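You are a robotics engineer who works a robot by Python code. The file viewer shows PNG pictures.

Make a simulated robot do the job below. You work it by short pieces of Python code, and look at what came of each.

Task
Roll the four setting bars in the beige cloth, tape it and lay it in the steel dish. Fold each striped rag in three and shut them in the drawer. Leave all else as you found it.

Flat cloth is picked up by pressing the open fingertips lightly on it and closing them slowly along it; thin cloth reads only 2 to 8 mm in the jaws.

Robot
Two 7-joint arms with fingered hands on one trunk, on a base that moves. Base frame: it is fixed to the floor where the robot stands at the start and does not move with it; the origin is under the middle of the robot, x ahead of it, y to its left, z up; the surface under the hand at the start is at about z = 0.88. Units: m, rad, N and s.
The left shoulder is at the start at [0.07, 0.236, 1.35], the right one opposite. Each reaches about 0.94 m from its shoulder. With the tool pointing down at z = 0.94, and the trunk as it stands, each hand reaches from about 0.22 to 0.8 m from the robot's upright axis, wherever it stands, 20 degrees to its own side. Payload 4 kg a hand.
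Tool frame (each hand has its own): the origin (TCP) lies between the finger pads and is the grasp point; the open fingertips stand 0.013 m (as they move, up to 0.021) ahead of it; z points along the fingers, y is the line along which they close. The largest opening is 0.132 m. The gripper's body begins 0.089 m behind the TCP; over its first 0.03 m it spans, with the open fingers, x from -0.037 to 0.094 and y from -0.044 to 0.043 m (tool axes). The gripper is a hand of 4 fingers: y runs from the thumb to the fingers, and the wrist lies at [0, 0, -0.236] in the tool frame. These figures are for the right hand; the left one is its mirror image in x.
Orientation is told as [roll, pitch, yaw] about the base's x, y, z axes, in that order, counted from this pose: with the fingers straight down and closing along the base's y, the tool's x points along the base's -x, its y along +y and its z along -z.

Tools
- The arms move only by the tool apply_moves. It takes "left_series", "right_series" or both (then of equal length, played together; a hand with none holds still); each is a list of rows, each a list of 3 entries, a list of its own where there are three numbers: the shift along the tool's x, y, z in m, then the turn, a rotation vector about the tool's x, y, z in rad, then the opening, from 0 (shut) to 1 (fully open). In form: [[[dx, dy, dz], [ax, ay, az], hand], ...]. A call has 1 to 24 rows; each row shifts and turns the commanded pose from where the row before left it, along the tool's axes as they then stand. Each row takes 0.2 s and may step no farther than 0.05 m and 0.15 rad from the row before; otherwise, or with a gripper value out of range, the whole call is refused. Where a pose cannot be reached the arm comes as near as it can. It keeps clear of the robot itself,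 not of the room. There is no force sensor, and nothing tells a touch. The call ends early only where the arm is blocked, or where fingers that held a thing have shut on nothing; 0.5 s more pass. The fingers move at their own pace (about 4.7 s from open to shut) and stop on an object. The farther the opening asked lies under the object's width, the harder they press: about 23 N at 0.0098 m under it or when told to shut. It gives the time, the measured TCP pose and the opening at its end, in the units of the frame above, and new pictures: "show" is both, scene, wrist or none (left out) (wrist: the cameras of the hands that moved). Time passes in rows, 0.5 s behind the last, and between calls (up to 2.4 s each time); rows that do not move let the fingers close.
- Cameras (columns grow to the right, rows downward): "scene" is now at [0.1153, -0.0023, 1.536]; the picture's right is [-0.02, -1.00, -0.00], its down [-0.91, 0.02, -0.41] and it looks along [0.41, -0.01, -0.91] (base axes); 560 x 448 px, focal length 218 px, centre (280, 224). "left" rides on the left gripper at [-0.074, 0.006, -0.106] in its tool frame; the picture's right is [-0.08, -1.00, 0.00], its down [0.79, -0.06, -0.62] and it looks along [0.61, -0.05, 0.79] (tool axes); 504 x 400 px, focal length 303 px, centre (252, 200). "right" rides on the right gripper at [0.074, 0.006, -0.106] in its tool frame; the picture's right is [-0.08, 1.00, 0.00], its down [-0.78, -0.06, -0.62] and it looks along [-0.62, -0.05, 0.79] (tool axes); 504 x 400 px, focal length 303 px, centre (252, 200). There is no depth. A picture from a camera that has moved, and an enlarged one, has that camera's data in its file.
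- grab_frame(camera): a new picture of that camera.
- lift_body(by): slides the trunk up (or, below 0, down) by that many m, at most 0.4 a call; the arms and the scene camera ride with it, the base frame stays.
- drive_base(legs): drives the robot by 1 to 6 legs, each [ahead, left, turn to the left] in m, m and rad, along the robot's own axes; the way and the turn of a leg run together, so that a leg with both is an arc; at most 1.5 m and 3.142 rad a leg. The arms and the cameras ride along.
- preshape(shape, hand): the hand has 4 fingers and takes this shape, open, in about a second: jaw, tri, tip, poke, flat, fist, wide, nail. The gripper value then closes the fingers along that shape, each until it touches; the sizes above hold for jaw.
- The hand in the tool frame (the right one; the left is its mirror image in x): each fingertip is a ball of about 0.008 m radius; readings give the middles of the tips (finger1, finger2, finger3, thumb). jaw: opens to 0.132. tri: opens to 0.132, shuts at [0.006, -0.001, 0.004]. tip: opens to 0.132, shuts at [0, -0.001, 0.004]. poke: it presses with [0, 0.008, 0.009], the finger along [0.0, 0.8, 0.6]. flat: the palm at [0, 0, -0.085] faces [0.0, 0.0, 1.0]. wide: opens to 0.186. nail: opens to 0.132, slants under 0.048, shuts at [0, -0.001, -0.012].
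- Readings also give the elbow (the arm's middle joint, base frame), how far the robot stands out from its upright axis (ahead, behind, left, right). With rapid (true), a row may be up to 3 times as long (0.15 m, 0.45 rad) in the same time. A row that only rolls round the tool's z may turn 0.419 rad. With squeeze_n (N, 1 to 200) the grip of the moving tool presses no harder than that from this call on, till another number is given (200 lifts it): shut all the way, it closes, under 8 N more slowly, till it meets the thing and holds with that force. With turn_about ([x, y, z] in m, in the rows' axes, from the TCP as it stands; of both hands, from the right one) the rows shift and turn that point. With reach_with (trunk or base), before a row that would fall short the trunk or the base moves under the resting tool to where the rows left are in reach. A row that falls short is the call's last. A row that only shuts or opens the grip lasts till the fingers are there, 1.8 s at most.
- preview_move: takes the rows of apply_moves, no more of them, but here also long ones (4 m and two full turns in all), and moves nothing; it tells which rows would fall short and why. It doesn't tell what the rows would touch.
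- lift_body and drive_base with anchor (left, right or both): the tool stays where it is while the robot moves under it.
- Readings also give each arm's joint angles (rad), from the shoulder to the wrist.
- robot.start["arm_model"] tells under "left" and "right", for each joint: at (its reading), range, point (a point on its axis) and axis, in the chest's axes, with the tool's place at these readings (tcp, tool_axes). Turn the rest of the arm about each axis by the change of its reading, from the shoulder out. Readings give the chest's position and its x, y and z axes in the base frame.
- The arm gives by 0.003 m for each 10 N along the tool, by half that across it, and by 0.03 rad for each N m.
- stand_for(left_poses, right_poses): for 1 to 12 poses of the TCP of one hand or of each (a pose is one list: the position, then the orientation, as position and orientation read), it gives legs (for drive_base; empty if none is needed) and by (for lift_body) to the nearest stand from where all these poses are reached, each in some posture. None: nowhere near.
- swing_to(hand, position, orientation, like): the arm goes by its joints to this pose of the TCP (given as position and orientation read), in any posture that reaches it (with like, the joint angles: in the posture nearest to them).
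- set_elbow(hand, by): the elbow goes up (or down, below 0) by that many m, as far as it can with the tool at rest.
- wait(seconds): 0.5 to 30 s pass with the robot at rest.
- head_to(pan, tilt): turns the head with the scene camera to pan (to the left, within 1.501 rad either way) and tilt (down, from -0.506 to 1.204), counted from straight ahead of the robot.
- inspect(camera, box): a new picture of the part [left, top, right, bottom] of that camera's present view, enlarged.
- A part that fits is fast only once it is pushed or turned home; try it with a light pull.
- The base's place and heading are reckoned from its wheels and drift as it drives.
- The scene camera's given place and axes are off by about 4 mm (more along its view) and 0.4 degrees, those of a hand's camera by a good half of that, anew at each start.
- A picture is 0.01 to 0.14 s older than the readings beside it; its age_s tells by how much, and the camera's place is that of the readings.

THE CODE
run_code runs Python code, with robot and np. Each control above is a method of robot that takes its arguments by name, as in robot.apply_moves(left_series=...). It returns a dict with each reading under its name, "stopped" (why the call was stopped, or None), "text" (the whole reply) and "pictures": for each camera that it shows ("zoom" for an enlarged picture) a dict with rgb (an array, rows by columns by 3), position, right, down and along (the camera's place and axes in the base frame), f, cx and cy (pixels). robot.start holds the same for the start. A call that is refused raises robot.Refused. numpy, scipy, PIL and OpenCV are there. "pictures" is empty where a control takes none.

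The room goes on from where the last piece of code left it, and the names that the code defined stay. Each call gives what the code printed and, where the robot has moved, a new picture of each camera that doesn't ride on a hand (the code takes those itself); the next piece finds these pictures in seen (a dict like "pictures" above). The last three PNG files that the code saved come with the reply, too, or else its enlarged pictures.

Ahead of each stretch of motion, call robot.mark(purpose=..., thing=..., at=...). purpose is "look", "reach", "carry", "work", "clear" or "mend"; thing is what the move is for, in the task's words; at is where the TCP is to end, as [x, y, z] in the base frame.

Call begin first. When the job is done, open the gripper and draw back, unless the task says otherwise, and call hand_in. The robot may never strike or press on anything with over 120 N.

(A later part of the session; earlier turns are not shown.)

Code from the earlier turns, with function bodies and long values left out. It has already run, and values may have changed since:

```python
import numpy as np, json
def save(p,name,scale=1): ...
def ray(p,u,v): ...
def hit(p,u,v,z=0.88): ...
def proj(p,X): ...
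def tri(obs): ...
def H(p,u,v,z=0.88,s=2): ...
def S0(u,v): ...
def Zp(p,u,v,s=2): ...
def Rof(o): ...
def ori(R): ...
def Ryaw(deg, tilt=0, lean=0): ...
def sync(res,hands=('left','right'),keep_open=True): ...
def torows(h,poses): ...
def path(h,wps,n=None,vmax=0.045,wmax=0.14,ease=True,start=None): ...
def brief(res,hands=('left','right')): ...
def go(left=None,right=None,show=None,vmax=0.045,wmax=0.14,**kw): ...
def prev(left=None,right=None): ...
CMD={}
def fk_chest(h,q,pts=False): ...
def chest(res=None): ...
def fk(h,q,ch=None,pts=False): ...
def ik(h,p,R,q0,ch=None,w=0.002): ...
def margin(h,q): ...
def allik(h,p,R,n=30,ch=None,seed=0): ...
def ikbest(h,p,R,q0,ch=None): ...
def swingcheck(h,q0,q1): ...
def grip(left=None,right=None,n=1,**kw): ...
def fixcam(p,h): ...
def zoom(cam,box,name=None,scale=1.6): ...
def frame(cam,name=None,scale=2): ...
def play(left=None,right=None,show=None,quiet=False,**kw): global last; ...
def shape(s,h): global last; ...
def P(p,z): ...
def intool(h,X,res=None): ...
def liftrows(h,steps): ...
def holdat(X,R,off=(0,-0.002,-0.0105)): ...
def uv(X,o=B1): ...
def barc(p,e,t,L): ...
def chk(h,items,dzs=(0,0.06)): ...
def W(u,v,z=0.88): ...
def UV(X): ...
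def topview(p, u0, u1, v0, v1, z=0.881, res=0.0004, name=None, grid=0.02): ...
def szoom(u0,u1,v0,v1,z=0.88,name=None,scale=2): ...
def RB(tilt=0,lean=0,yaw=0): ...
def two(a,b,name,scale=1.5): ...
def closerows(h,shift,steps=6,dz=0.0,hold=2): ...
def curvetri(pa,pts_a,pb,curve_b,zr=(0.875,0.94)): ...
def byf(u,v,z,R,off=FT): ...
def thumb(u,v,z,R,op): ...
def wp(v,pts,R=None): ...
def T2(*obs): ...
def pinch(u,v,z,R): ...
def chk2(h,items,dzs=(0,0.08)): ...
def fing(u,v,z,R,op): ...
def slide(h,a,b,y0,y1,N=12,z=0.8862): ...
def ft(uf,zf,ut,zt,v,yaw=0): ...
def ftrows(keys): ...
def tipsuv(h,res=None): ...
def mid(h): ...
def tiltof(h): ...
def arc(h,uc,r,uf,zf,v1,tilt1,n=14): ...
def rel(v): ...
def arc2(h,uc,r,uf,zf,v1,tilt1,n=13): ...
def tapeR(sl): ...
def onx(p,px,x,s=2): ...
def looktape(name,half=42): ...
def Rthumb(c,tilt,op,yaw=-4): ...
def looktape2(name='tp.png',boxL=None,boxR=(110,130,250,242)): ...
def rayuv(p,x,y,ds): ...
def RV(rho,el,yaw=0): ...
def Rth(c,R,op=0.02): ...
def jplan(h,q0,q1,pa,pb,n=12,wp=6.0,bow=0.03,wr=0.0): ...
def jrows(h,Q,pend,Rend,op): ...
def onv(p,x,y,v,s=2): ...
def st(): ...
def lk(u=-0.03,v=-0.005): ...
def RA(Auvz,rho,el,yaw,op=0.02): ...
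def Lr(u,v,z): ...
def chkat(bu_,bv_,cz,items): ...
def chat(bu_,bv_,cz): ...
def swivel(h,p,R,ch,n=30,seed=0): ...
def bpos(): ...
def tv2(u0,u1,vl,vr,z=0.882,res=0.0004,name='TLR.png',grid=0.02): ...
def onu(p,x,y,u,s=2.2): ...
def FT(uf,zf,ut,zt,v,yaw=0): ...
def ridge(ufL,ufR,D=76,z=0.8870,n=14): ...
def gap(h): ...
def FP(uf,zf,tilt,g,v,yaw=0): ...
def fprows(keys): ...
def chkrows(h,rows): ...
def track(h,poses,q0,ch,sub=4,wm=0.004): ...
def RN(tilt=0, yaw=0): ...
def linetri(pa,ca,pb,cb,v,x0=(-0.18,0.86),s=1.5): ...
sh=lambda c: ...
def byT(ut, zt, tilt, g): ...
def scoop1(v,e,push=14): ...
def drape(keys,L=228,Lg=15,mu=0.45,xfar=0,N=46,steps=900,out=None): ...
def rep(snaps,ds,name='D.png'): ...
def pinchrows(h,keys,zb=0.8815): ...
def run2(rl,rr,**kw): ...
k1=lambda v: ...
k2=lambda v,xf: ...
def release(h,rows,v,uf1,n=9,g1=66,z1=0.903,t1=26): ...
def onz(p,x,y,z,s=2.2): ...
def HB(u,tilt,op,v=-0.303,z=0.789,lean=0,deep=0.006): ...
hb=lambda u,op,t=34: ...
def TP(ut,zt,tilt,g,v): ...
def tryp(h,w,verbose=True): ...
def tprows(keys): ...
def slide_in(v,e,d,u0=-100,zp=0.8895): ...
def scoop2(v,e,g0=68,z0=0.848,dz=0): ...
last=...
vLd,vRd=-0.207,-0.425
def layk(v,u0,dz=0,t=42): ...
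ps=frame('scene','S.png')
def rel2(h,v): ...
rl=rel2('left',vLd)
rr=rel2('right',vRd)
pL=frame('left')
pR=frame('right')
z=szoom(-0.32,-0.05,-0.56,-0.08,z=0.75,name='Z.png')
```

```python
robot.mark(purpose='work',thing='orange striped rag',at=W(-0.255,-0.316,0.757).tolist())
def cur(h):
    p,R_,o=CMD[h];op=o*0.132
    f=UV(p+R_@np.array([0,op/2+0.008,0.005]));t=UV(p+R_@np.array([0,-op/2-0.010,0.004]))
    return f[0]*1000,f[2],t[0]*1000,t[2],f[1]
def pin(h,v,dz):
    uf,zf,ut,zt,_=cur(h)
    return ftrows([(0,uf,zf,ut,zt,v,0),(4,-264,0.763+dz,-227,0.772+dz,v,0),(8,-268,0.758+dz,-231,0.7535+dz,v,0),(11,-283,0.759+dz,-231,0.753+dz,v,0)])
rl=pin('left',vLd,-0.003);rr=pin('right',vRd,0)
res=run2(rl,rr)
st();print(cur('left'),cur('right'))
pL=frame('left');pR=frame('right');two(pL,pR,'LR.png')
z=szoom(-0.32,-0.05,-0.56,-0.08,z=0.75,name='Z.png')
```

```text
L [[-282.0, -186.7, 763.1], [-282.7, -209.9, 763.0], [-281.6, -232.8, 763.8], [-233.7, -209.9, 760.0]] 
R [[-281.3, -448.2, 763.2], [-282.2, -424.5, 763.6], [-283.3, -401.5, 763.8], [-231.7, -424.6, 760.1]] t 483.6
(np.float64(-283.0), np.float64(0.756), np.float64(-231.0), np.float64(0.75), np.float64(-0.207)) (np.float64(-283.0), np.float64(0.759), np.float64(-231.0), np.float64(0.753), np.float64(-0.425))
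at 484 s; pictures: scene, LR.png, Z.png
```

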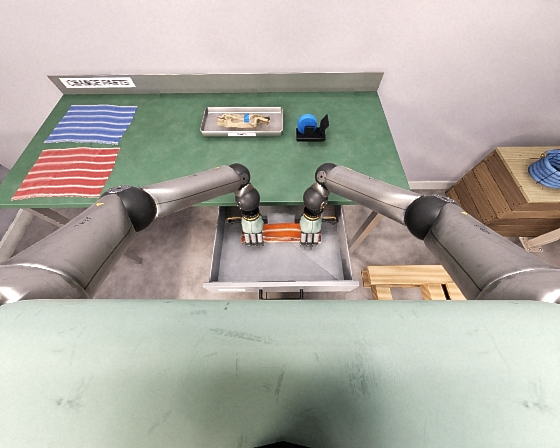

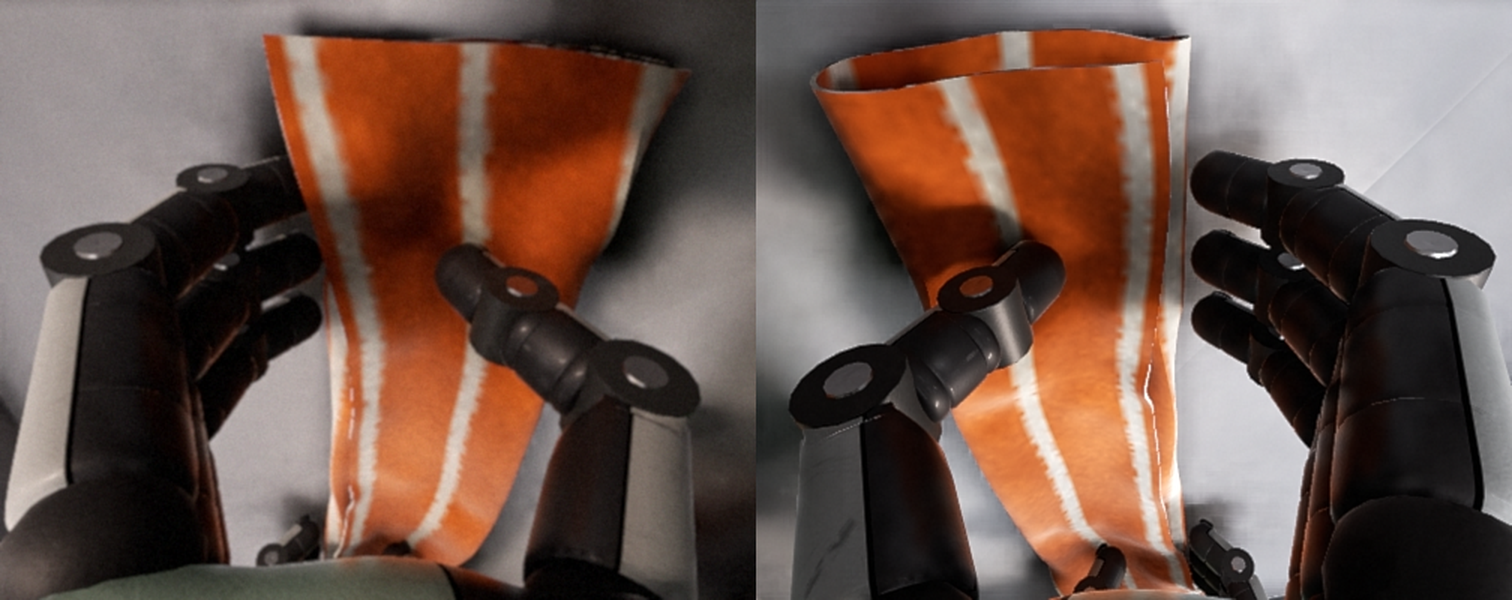

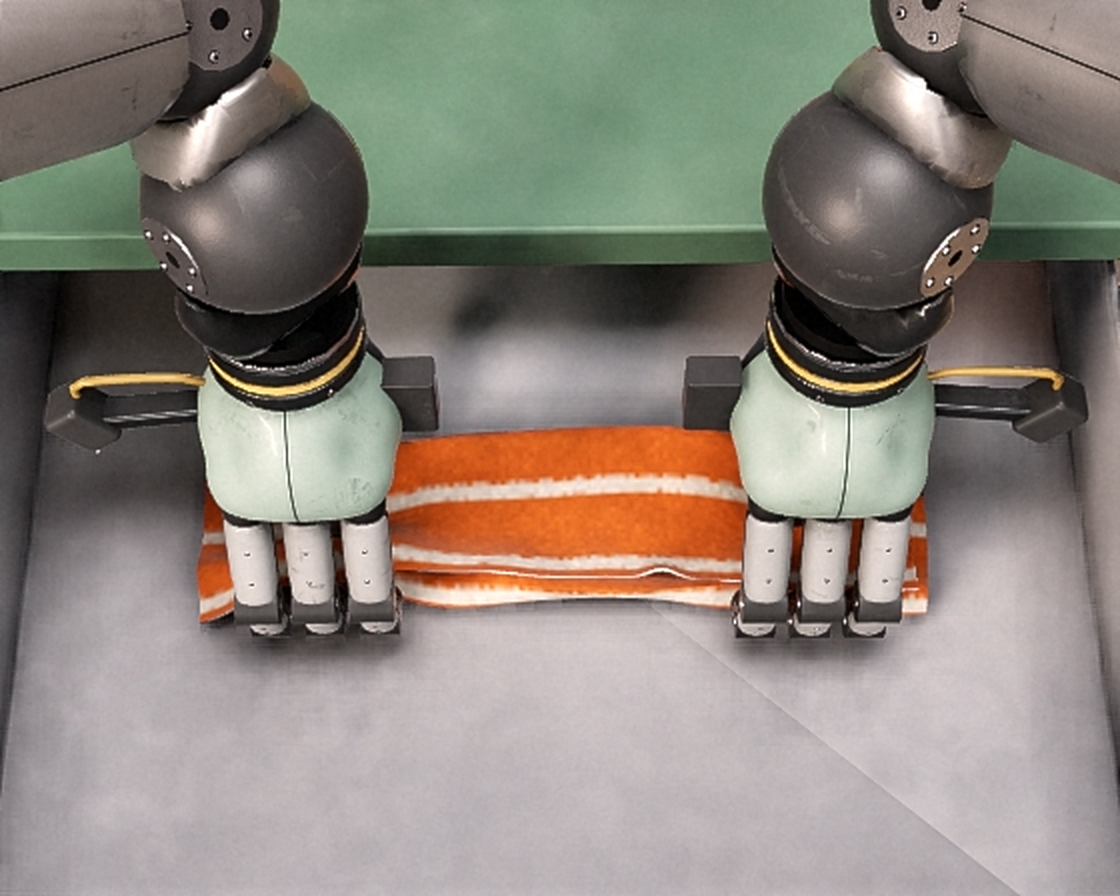

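```python
robot.mark(purpose='carry',thing='orange striped rag',at=W(-0.226,-0.316,0.765).tolist())
def deep(h,v,ut1,uf1,zt=0.7585,n=18):
    uf,zf,ut,z0,_=cur(h)
    return ftrows([(0,uf,zf,ut,z0,v,0),(2,uf-9,zt+0.006,ut,zt,v,0),(4,uf-11,zt+0.006,ut+9,zt,v,0),(n,uf1,zt+0.007,ut1,zt,v,0)])
rl=deep('left',vLd,-152,-301);rr=deep('right',vRd,-152,-301)
res=run2(rl[:10],rr[:10]);st()
res=run2(rl[10:],rr[10:]);st()
pL=frame('left');pR=frame('right');two(pL,pR,'LR.png')
z=szoom(-0.5,-0.05,-0.6,-0.04,z=0.75,name='Z.png')
```

```text
L [[-296.4, -184.9, 763.8], [-296.5, -209.2, 764.5], [-297.7, -231.4, 764.6], [-194.3, -208.1, 760.0]] 
R [[-297.5, -449.2, 764.9], [-296.6, -426.3, 765.7], [-297.5, -403.3, 766.0], [-189.4, -426.0, 759.7]] t 486.8
L [[-299.3, -185.3, 766.8], [-299.8, -208.6, 765.9], [-299.7, -231.9, 765.5], [-152.3, -208.3, 759.0]] 
R [[-298.0, -449.2, 766.1], [-298.7, -425.5, 766.1], [-298.3, -403.5, 766.6], [-149.8, -426.0, 759.5]] t 489.1
at 489 s; pictures: scene, LR.png, Z.png
```

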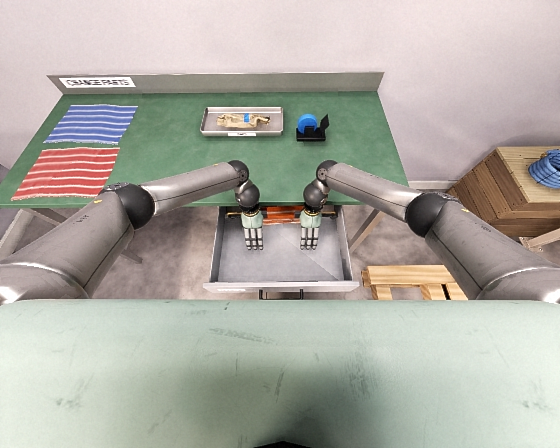

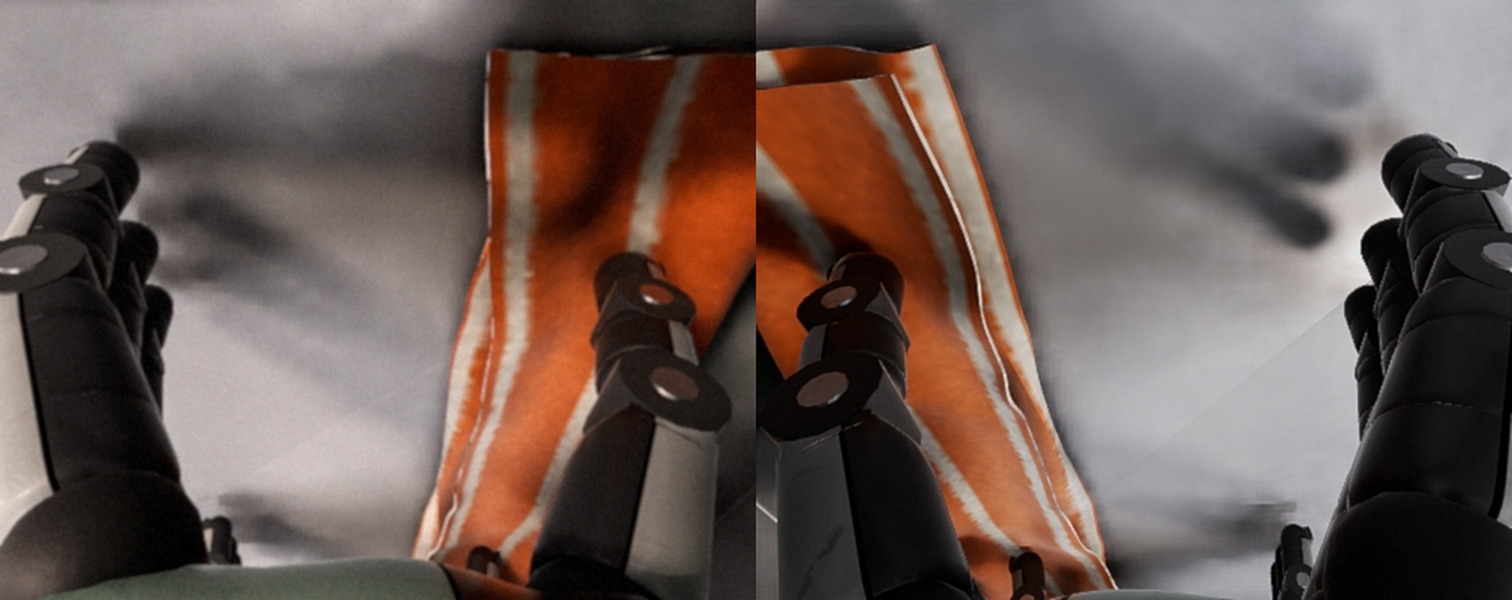

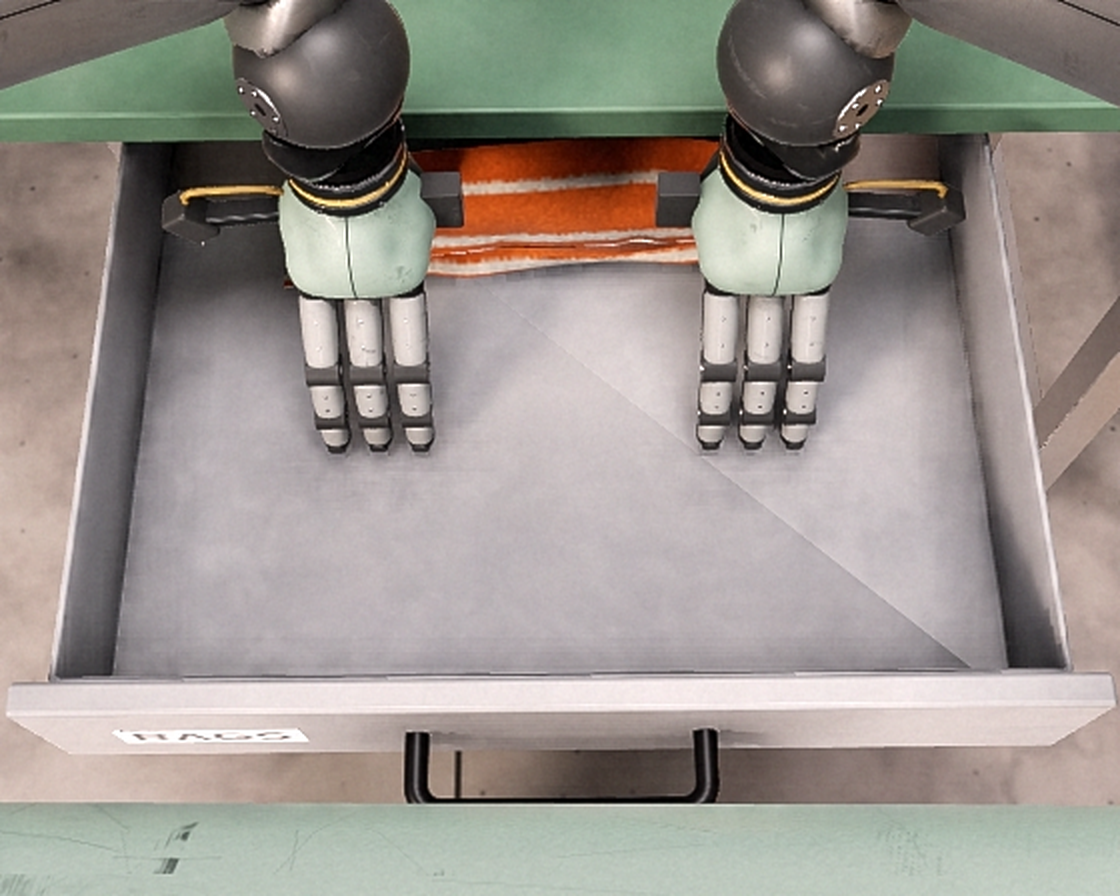

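```python
robot.mark(purpose='clear',thing='orange striped rag',at=W(-0.15,-0.316,0.95).tolist())
def out(h,v,v2):
    uf,zf,ut,zt,_=cur(h)
    uF,zF=byT(-115,0.975,30,85)
    return ftrows([(0,uf,zf,ut,zt,v,0),(2,uf-3,zf+0.018,ut-3,zt+0.02,v,0),(5,uf-30,zf+0.06,ut-45,zt+0.075,v,0),(9,-285,0.905,-178,0.945,v2,0),(13,uF,zF,-115,0.975,v2,0)])
rl=out('left',vLd,-0.195);rr=out('right',vRd,-0.42)
res=run2(rl,rr);st()
z=szoom(-0.5,-0.05,-0.6,-0.04,z=0.75,name='Z.png')
z2=szoom(-0.2,0.45,0.3,0.8,name='Z2.png')
```

```text
L [[-188.4, -173.8, 932.4], [-188.2, -196.3, 931.9], [-187.5, -219.2, 932.4], [-114.9, -196.4, 977.3]] 
R [[-189.3, -445.0, 932.0], [-187.6, -422.4, 930.0], [-188.6, -398.4, 930.5], [-113.6, -422.2, 976.6]] t 492.5
at 492 s; pictures: scene, Z.png, Z2.png
```

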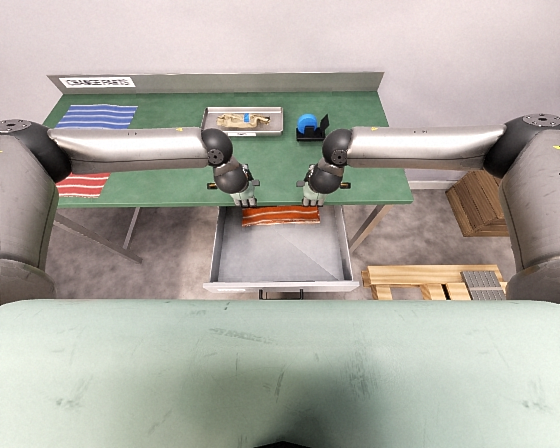

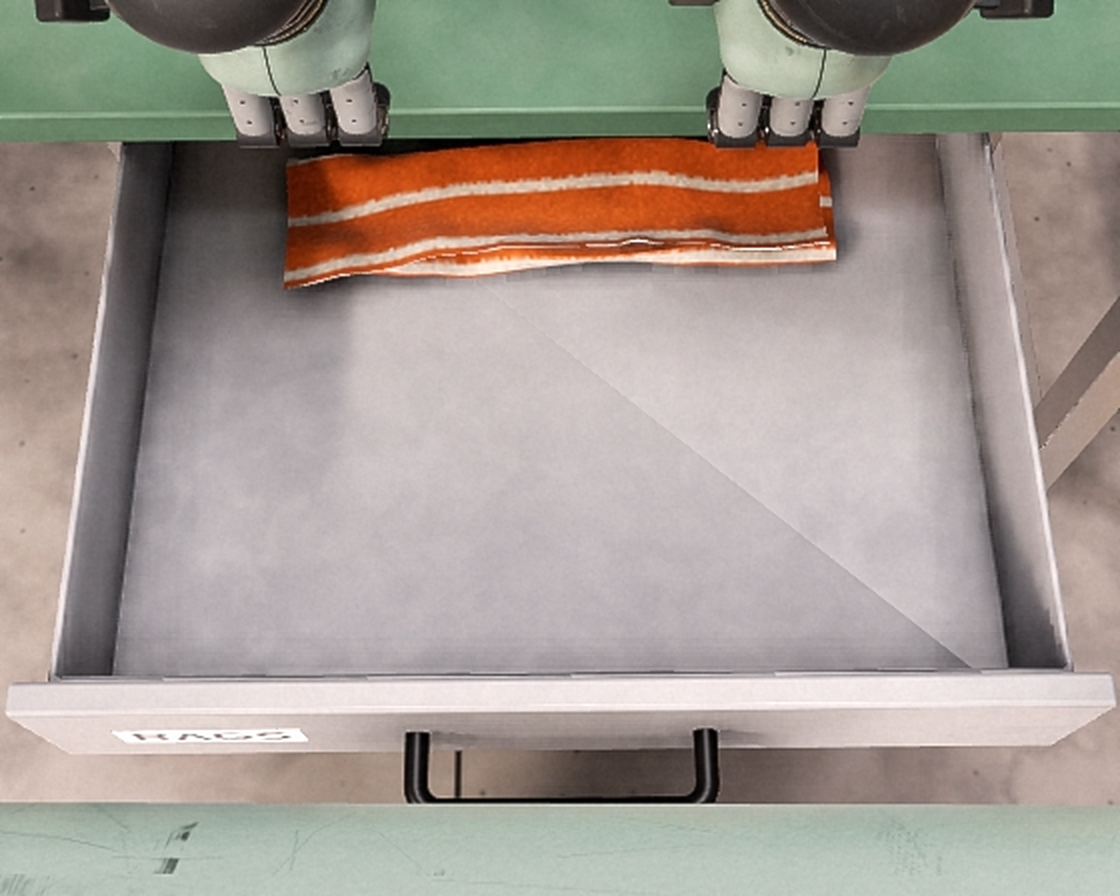

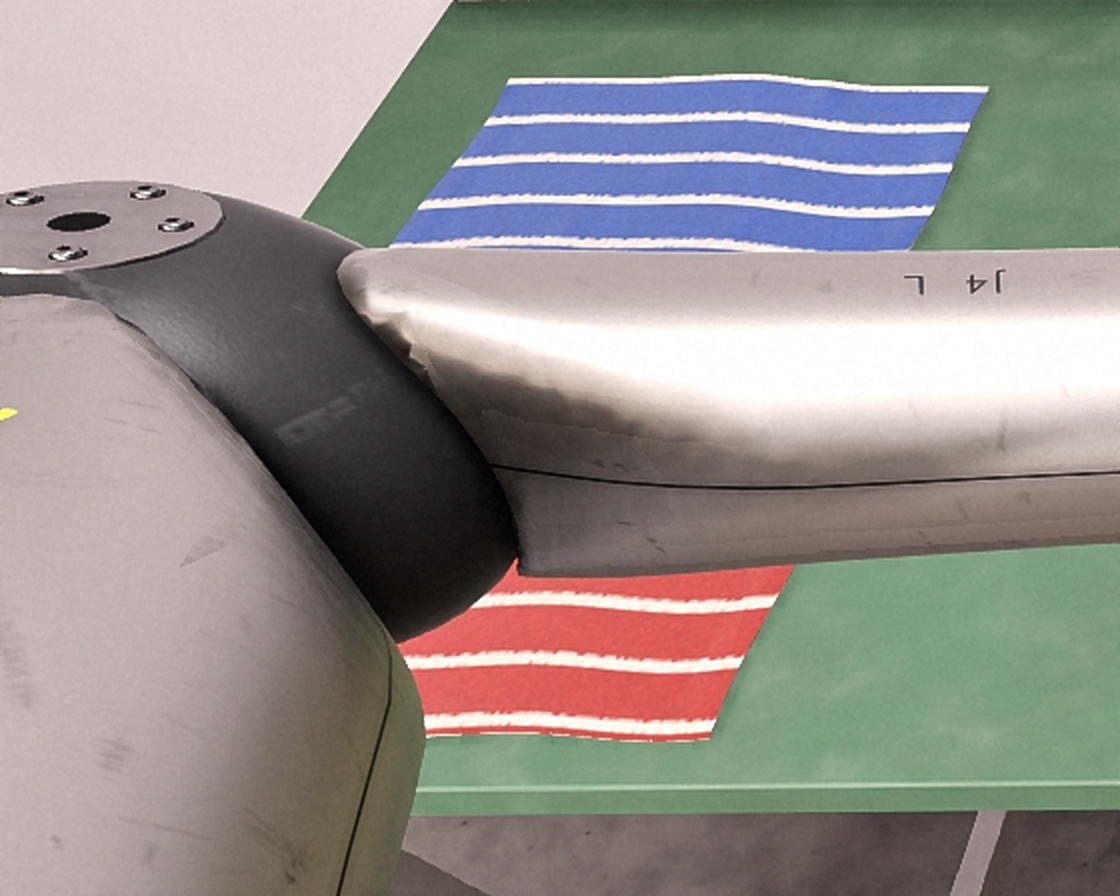

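```python
for x,y in [(712,740),(430,737),(795,566),(510,79),(988,88),(500,788),(1000,784)]: print((x,y),onz(z2,x,y,0.8805,2))
for x,y in [(85,298),(240,296),(24,398),(86,286),(250,287),(142,210),(276,212),(20,410),(420,406),(820,402)]: print('ps',(x,y),onz(ps,x,y,0.8805,2))
for x,y in [(285,289),(836,260),(286,160),(560,265)]: print('or',(x,y),onz(z,x,y,0.752,2))
print(bpos())
import inspect as _i
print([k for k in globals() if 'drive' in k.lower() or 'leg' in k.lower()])
```

```text
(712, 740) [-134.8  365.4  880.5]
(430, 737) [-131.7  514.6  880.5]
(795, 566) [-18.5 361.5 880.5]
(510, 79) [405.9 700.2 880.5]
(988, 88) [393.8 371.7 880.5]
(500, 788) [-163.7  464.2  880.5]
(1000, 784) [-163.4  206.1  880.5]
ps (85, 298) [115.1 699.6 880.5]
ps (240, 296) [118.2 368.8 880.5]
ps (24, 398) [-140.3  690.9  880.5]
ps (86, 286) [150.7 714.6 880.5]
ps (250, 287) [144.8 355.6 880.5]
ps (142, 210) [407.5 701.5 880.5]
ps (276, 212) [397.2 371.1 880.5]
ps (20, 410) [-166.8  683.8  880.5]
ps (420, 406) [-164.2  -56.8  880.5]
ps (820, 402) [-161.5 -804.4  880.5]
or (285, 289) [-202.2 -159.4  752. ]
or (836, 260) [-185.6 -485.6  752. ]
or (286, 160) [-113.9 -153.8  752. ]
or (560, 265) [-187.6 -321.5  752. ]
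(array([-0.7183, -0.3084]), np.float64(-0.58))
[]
at 492 s; pictures: none, as the robot has not moved
```

```python
def drive_to(u,v,hd=0.0):
    global last
    (bu,bv),h0=bpos();th=np.radians(hd-h0);a=np.radians(h0)+th/2
    du,dv=u-bu,v-bv
    leg=[float(du*np.cos(a)+dv*np.sin(a)),float(-du*np.sin(a)+dv*np.cos(a)),float(th)]
    o={h:CMD[h][2] for h in CMD}
    res=robot.drive_base(legs=[leg]);last=res;sync(res)
    for h in o: CMD[h][2]=o[h]
    print(leg,res.get('stopped'),bpos());return res
robot.mark(purpose='reach',thing='red striped rag',at=W(-0.15,0.537,0.95).tolist())
res=drive_to(-0.724,0.537,0.0)
st()
z2=szoom(-0.2,0.16,0.32,0.75,name='Z2.png')
pL,pR=tv2(-0.2,0.0,(0.54,0.74),(0.33,0.53),z=0.8805)
```

```text
[-0.009978862631958681, 0.8453603209877859, 0.010122909661567111] None (array([-0.7316,  0.5364]), np.float64(-0.41))
L [[-198.7, 669.4, 932.7], [-199.4, 646.7, 933.0], [-198.0, 623.1, 933.4], [-127.1, 646.7, 975.9]] 
R [[-200.4, 398.0, 931.9], [-200.3, 421.1, 931.9], [-199.6, 444.4, 932.2], [-126.6, 421.4, 975.7]] t 497.1
at 497 s; pictures: scene, Z2.png, TLR.png
```

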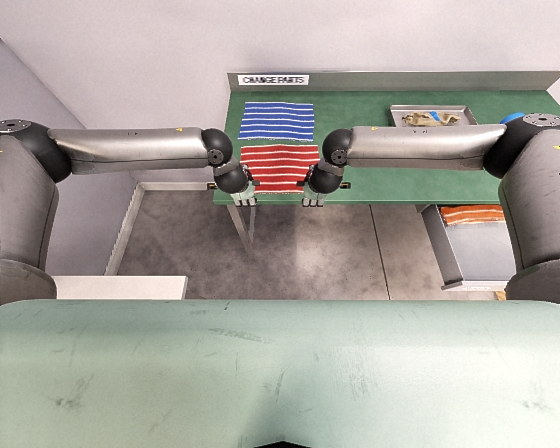

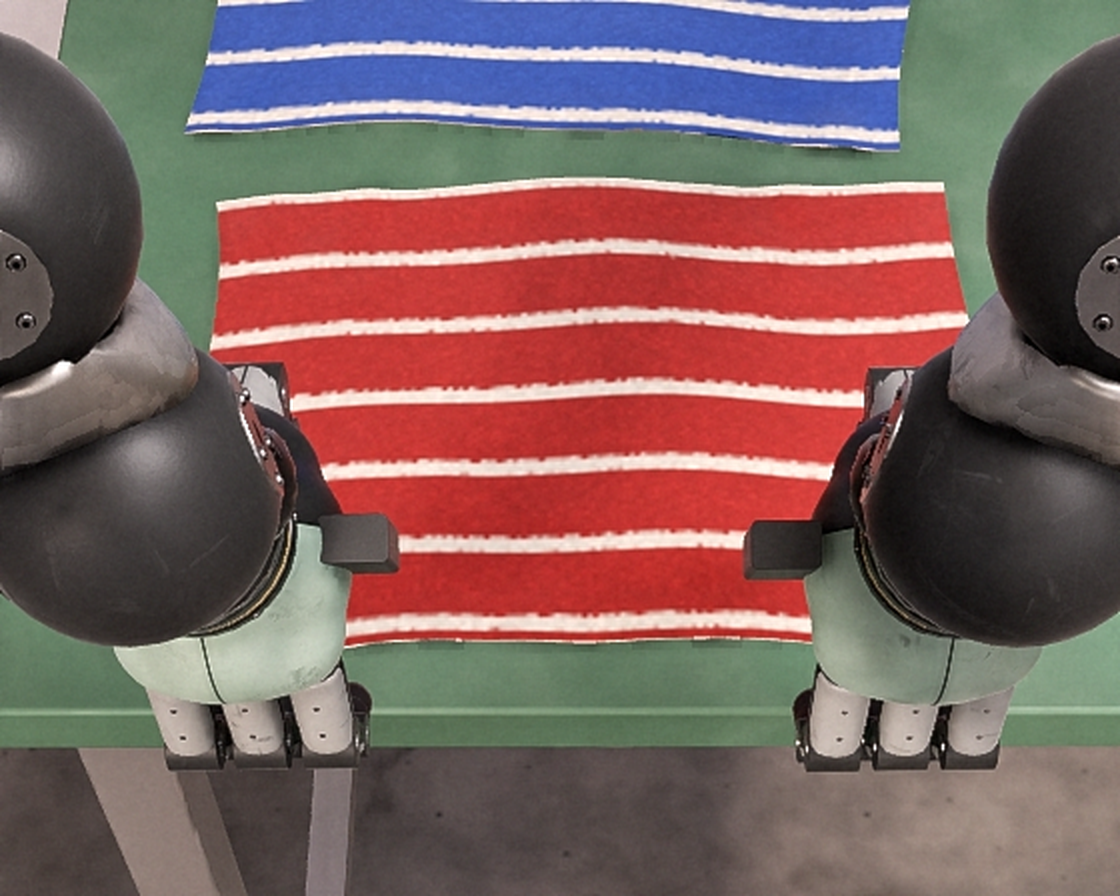

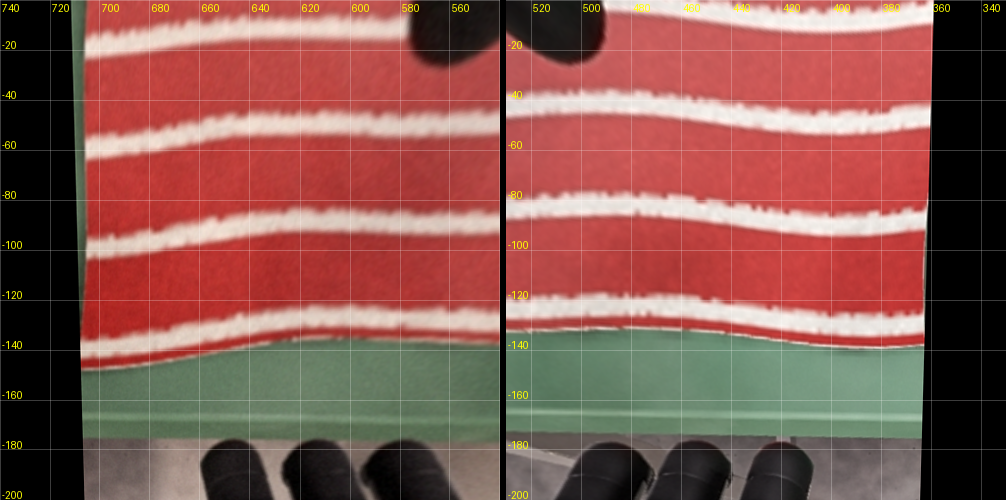

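```python
z3=zoom('scene',[20,220,220,320],'Z3.png',2)
for x,y in [(560,640),(370,642),(800,641),(560,712),(217,203),(944,184),(560,180)]: print((x,y),onz(z2,x,y,0.8805,2))
pL=frame('left');pR=frame('right');two(pL,pR,'LR.png')
print(last['stands out'],last['left_elbow'])
```

```text
(560, 640) [-134.2  536.4  880.5]
(370, 642) [-134.5  612.7  880.5]
(800, 641) [-135.6  440.   880.5]
(560, 712) [-168.4  536.5  880.5]
(217, 203) [106.6 691.6 880.5]
(944, 184) [115.3 360.5 880.5]
(560, 180) [119.4 535.8 880.5]
[0.62, 0.29, 0.47, 0.45] [-0.1921, 0.9829, 1.3111]
at 497 s; pictures: Z3.png, LR.png
```

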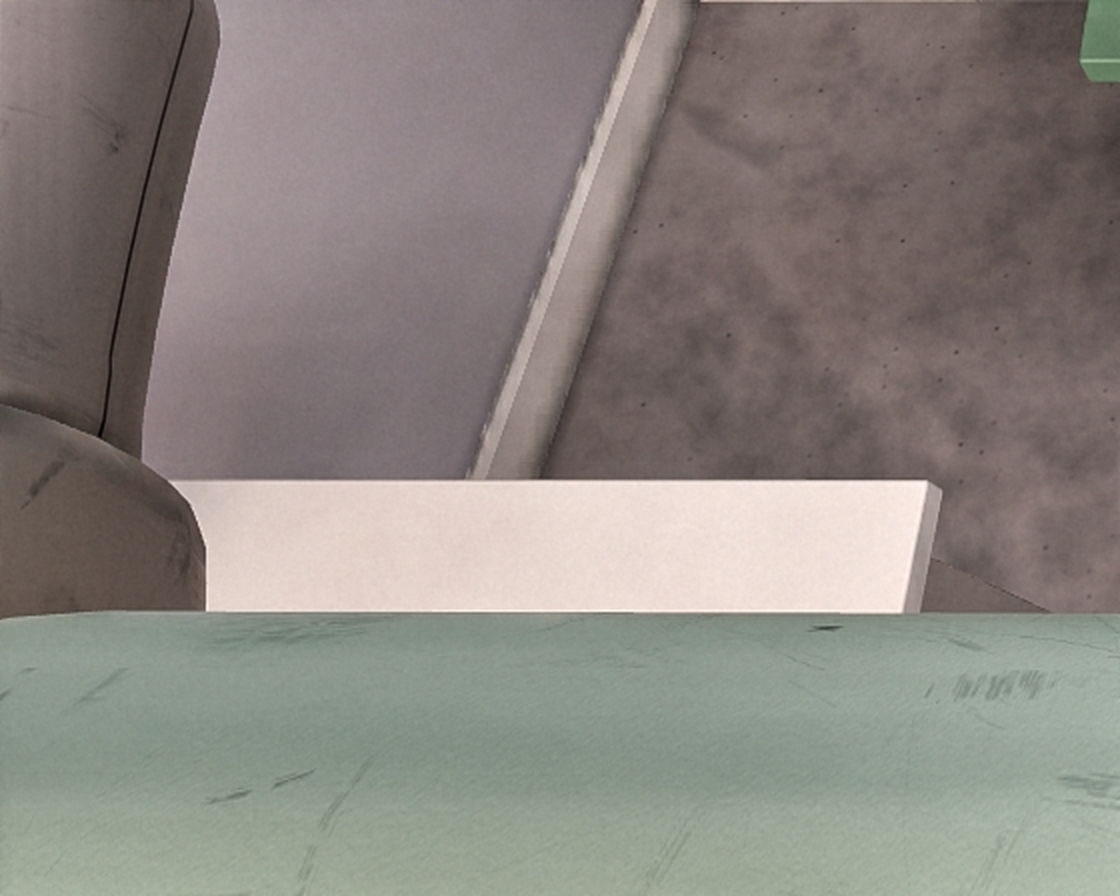

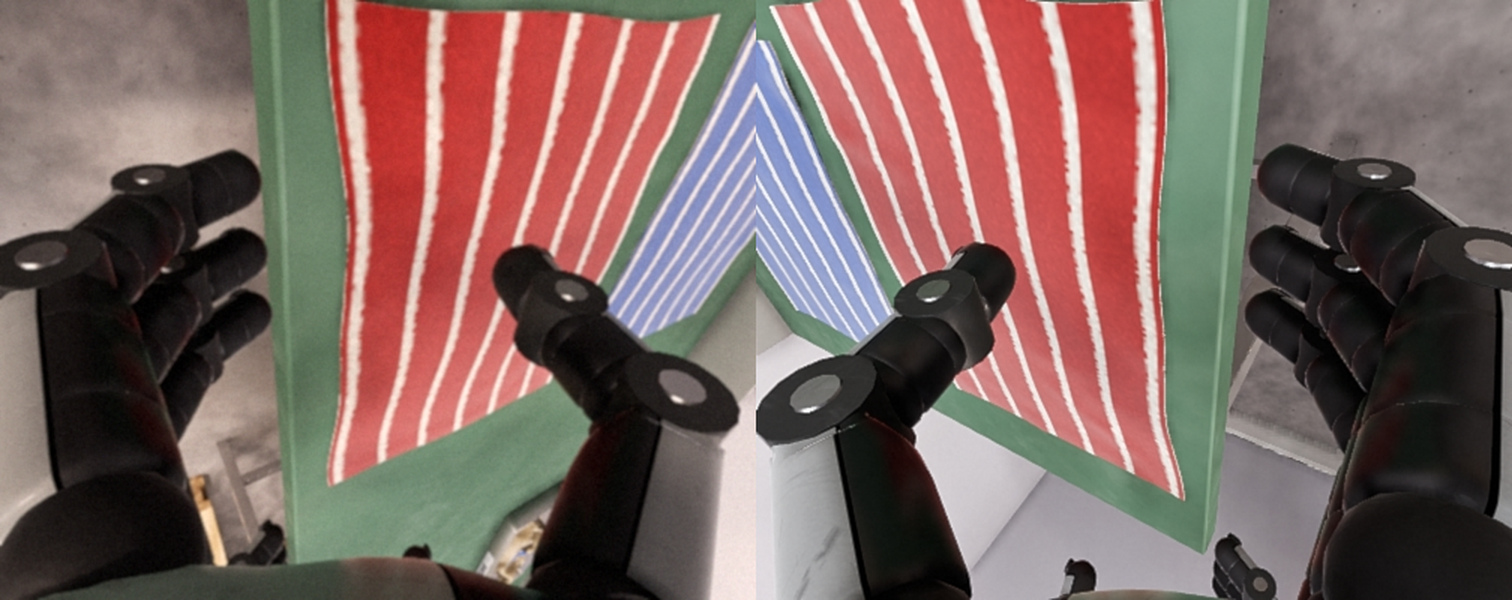

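```python
robot.mark(purpose='look',thing='side table by the left elbow',at=np.round(CMD['left'][0],3).tolist())
r_=robot.head_to(pan=1.45,tilt=0.85);pt=r_['pictures']['scene'];save(pt,'H.png',2)
r_=robot.head_to(pan=0,tilt=1.1);last=r_
```

```text
at 501 s; pictures: scene, H.png
```

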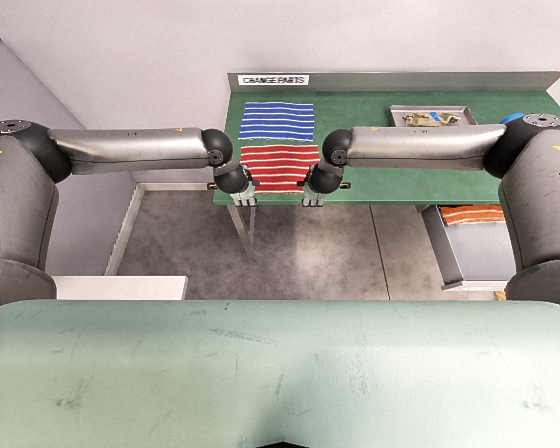

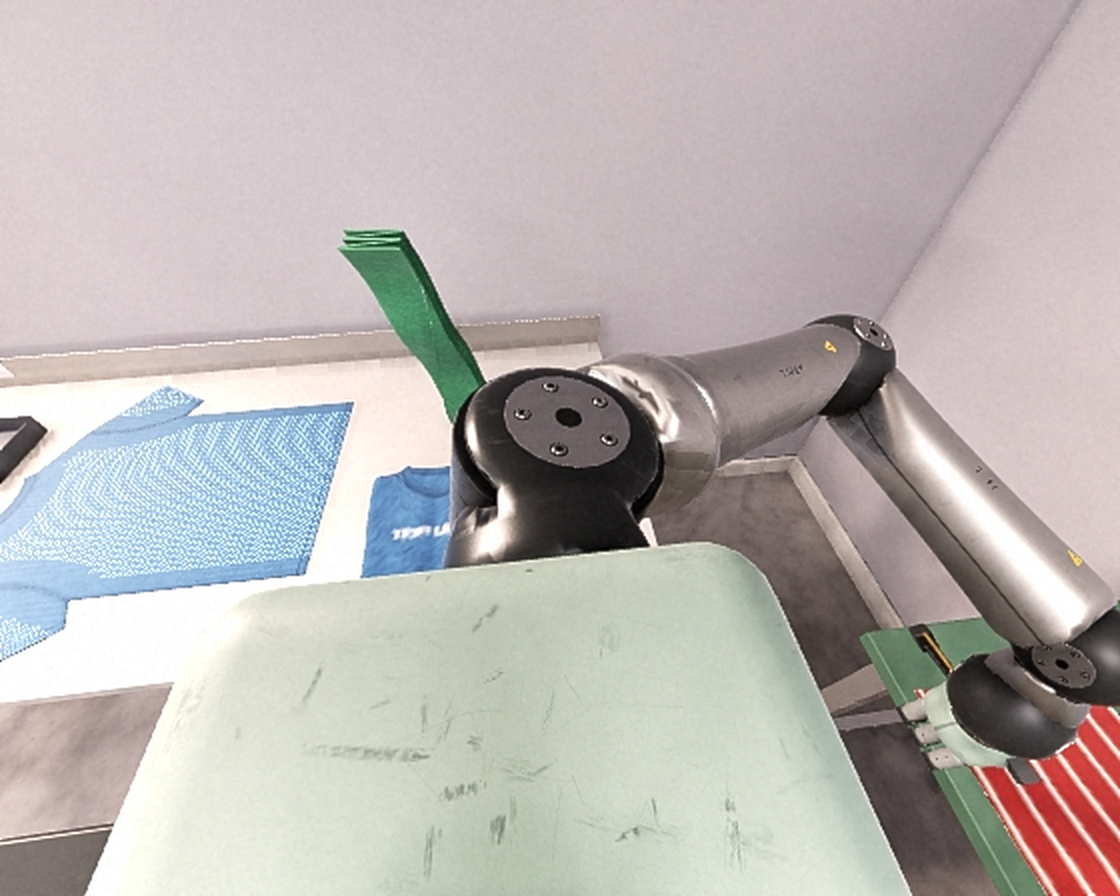

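```python
print(np.round(UV(np.array(pt['position'])),3))
for zz in (0.75,0.88):
    for x,y in [(460,415),(598,358),(0,702),(180,683),(652,520)]: print(zz,(x,y),onz(pt,x,y,zz,2))
for zz in (0.9,1.0,1.1,1.2,1.3): print(zz,onz(pt,375,240,zz,2))
print('elbow',np.round(UV(np.array(last['left_elbow'])),3))
for zz in (0.75,0.88): print(onz(z3,928,481,zz,2),onz(z3,942,491,zz-0.026,2))
```

```text
[-0.666  0.609  1.587]
0.75 (460, 415) [-831.4 1493.4  750. ]
0.75 (598, 358) [-409.1 1693.   750. ]
0.75 (0, 702) [-1592.    893.8   750. ]
0.75 (180, 683) [-1300.8   885.2   750. ]
0.75 (652, 520) [-398.9 1098.5  750. ]
0.88 (460, 415) [-805.8 1356.   880. ]
0.88 (598, 358) [-449.1 1524.6  880. ]
0.88 (0, 702) [-1448.1   849.6   880. ]
0.88 (180, 683) [-1202.2   842.2   880. ]
0.88 (652, 520) [-440.5 1022.4  880. ]
0.9 [-1127.8  2292.3   900. ]
1.0 [-1060.6  2047.1  1000. ]
1.1 [-993.4 1802.  1100. ]
1.2 [-926.2 1556.8 1200. ]
1.3 [-859.  1311.7 1300. ]
elbow [-0.358  0.925  1.311]
[-415.4  882.3  750. ] [-416.1  882.6  724. ]
[-446.7  826.1  880. ] [-446.4  828.1  854. ]
at 501 s; pictures: none, as the robot has not moved
```

```python
vL,vR=0.651,0.419
eL,eR=-168,-167
robot.mark(purpose='reach',thing='red striped rag',at=W(-0.14,0.535,0.865).tolist())
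def tcur(h):
    uf,zf,ut,zt,v=cur(h);return ut,zt,tiltof(h),CMD[h][2]*132+18,v
def land(h,v,u0,zp,tilt=25,g=105):
    ut,zt,t,g0,v0=tcur(h)
    return tprows([(0,ut,zt,t,g0,v0),(4,u0-4,0.925,tilt,g,v),(6,u0,0.896,tilt,g,v),(8,u0,zp,tilt,g,v)])
rl=land('left',vL,-94,0.8860);rr=land('right',vR,-93,0.8860)
res=run2(rl,rr);st();print(cur('left'),cur('right'))
pL=frame('left');pR=frame('right');two(pL,pR,'LR.png')
```

```text
L [[-188.6, 674.9, 841.5], [-188.2, 651.8, 841.5], [-188.3, 629.3, 842.7], [-95.0, 651.1, 887.4]] 
R [[-186.9, 396.8, 840.3], [-187.2, 419.4, 841.5], [-187.9, 443.0, 842.5], [-93.2, 419.2, 887.2]] t 503.0
(np.float64(-188.70000000000002), np.float64(0.8407), np.float64(-94.0), np.float64(0.886), np.float64(0.651)) (np.float64(-187.70000000000002), np.float64(0.8407), np.float64(-93.0), np.float64(0.886), np.float64(0.419))
at 503 s; pictures: scene, LR.png
```

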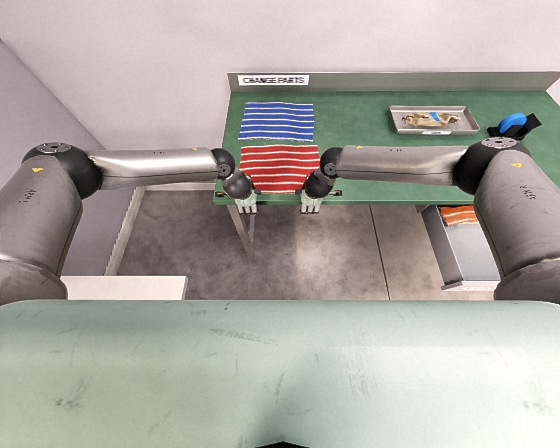

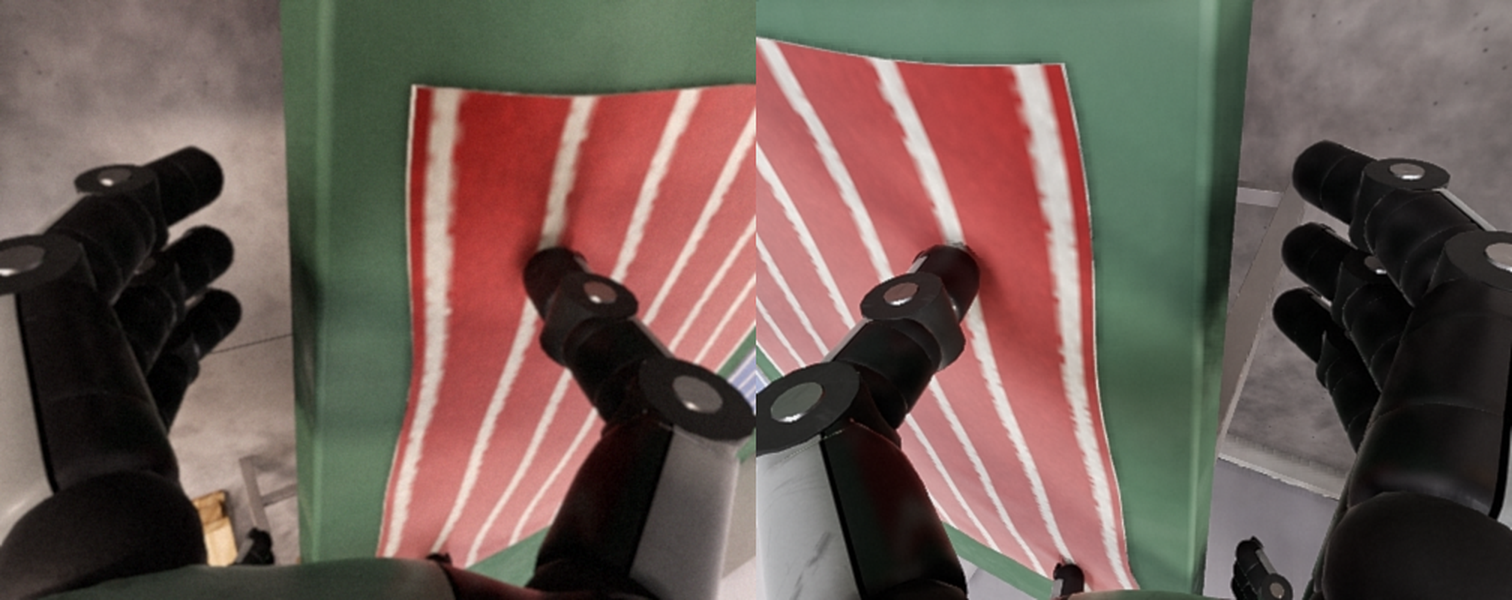

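```python
robot.mark(purpose='work',thing='red striped rag',at=W(-0.16,0.535,0.87).tolist())
def slide2(h,v,e,d,zp=0.8856,n=8):
    u0,zt,t,g0,_=tcur(h)
    uf,zf=e-13,0.843;a_=np.radians(52)+0.001/0.068;ut,zt2=uf+68*np.cos(a_),zf+0.068*np.sin(a_)
    return tprows([(0,u0,zt,t,g0,v),(1,u0-3,zp,t+1,g0-3,v),(n,u0-d,zp,32,85,v),(n+2,u0-d+1,0.901,38,79,v),(n+6,ut,zt2+0.005,52,68,v)])
rl=slide2('left',vL,eL,56);rr=slide2('right',vR,eR,57)
res=run2(rl,rr);st()
pL=frame('left');pR=frame('right');two(pL,pR,'LR.png')
z2=szoom(-0.25,0.11,0.32,0.75,name='Z2.png')
```

```text
L [[-181.4, 675.5, 848.6], [-180.5, 652.3, 848.1], [-180.9, 629.2, 847.7], [-142.4, 652.6, 901.6]] 
R [[-179.0, 395.8, 848.9], [-178.7, 418.1, 848.9], [-178.5, 441.6, 847.5], [-139.8, 418.9, 902.2]] t 506.2
at 506 s; pictures: scene, LR.png, Z2.png
```

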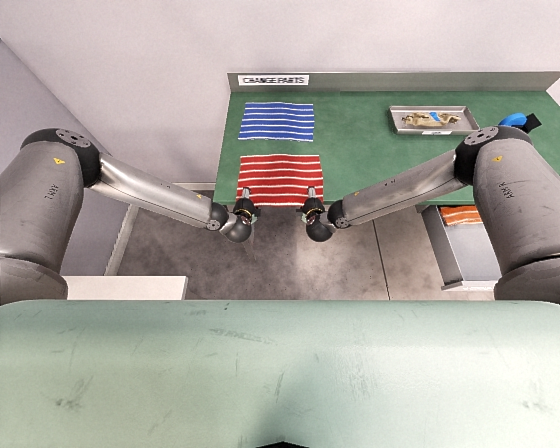

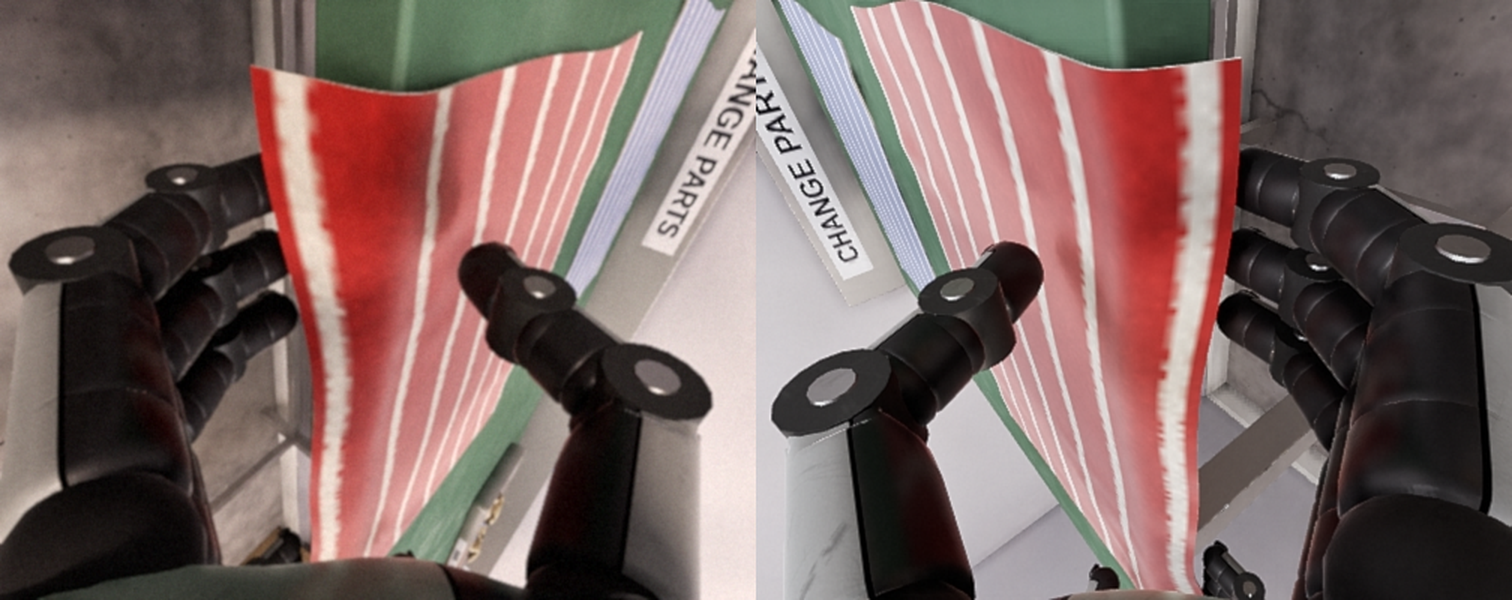

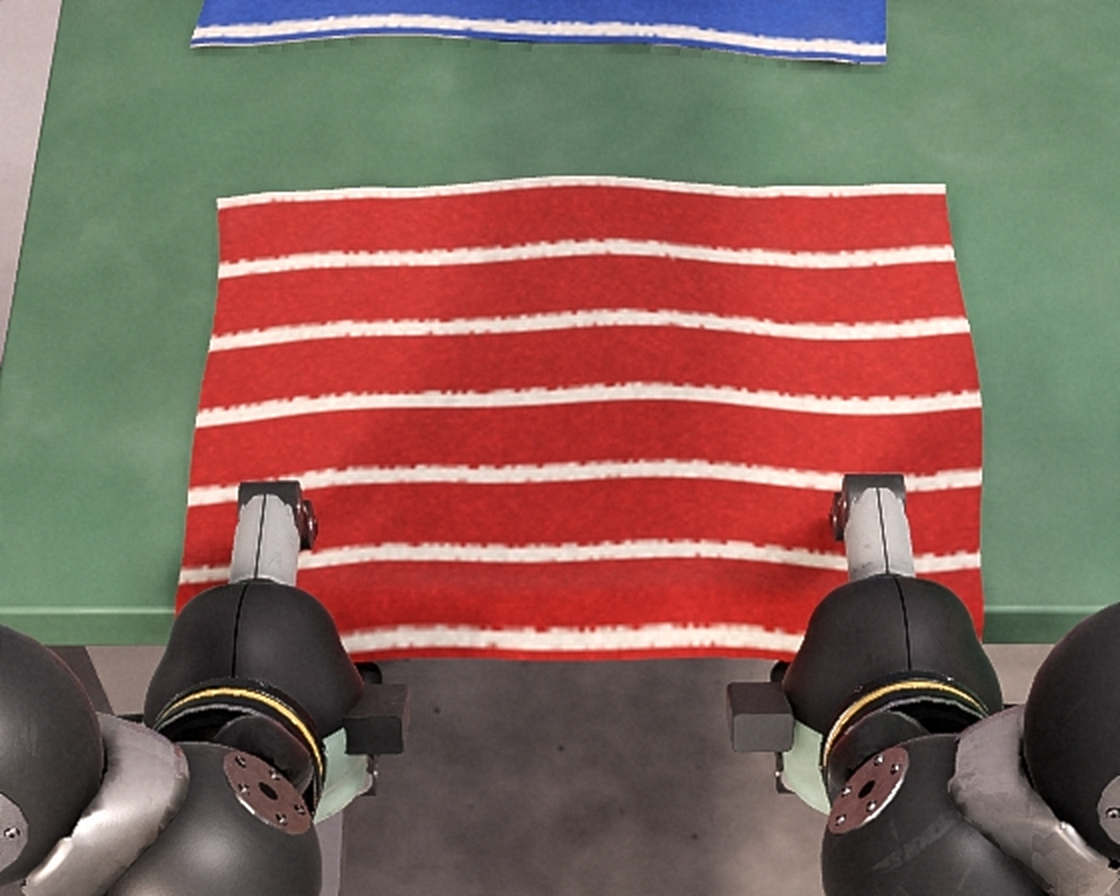

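```python
robot.mark(purpose='reach',thing='red striped rag',at=W(-0.177,0.535,0.886).tolist())
res=run2(scoop2(vL,eL),scoop2(vR,eR),squeeze_n=13);st();print(gap('left'),gap('right'))
pL=frame('left');pR=frame('right');two(pL,pR,'LR.png')
z2=szoom(-0.25,0.11,0.32,0.75,name='Z2.png')
```

```text
L [[-176.6, 673.7, 891.8], [-181.0, 650.5, 877.2], [-178.4, 628.2, 888.0], [-174.5, 650.4, 892.0]] 
R [[-174.5, 397.6, 894.0], [-181.3, 420.8, 879.2], [-176.5, 444.1, 889.6], [-172.0, 421.5, 893.5]] t 511.3
16.1 17.1
at 511 s; pictures: scene, LR.png, Z2.png
```

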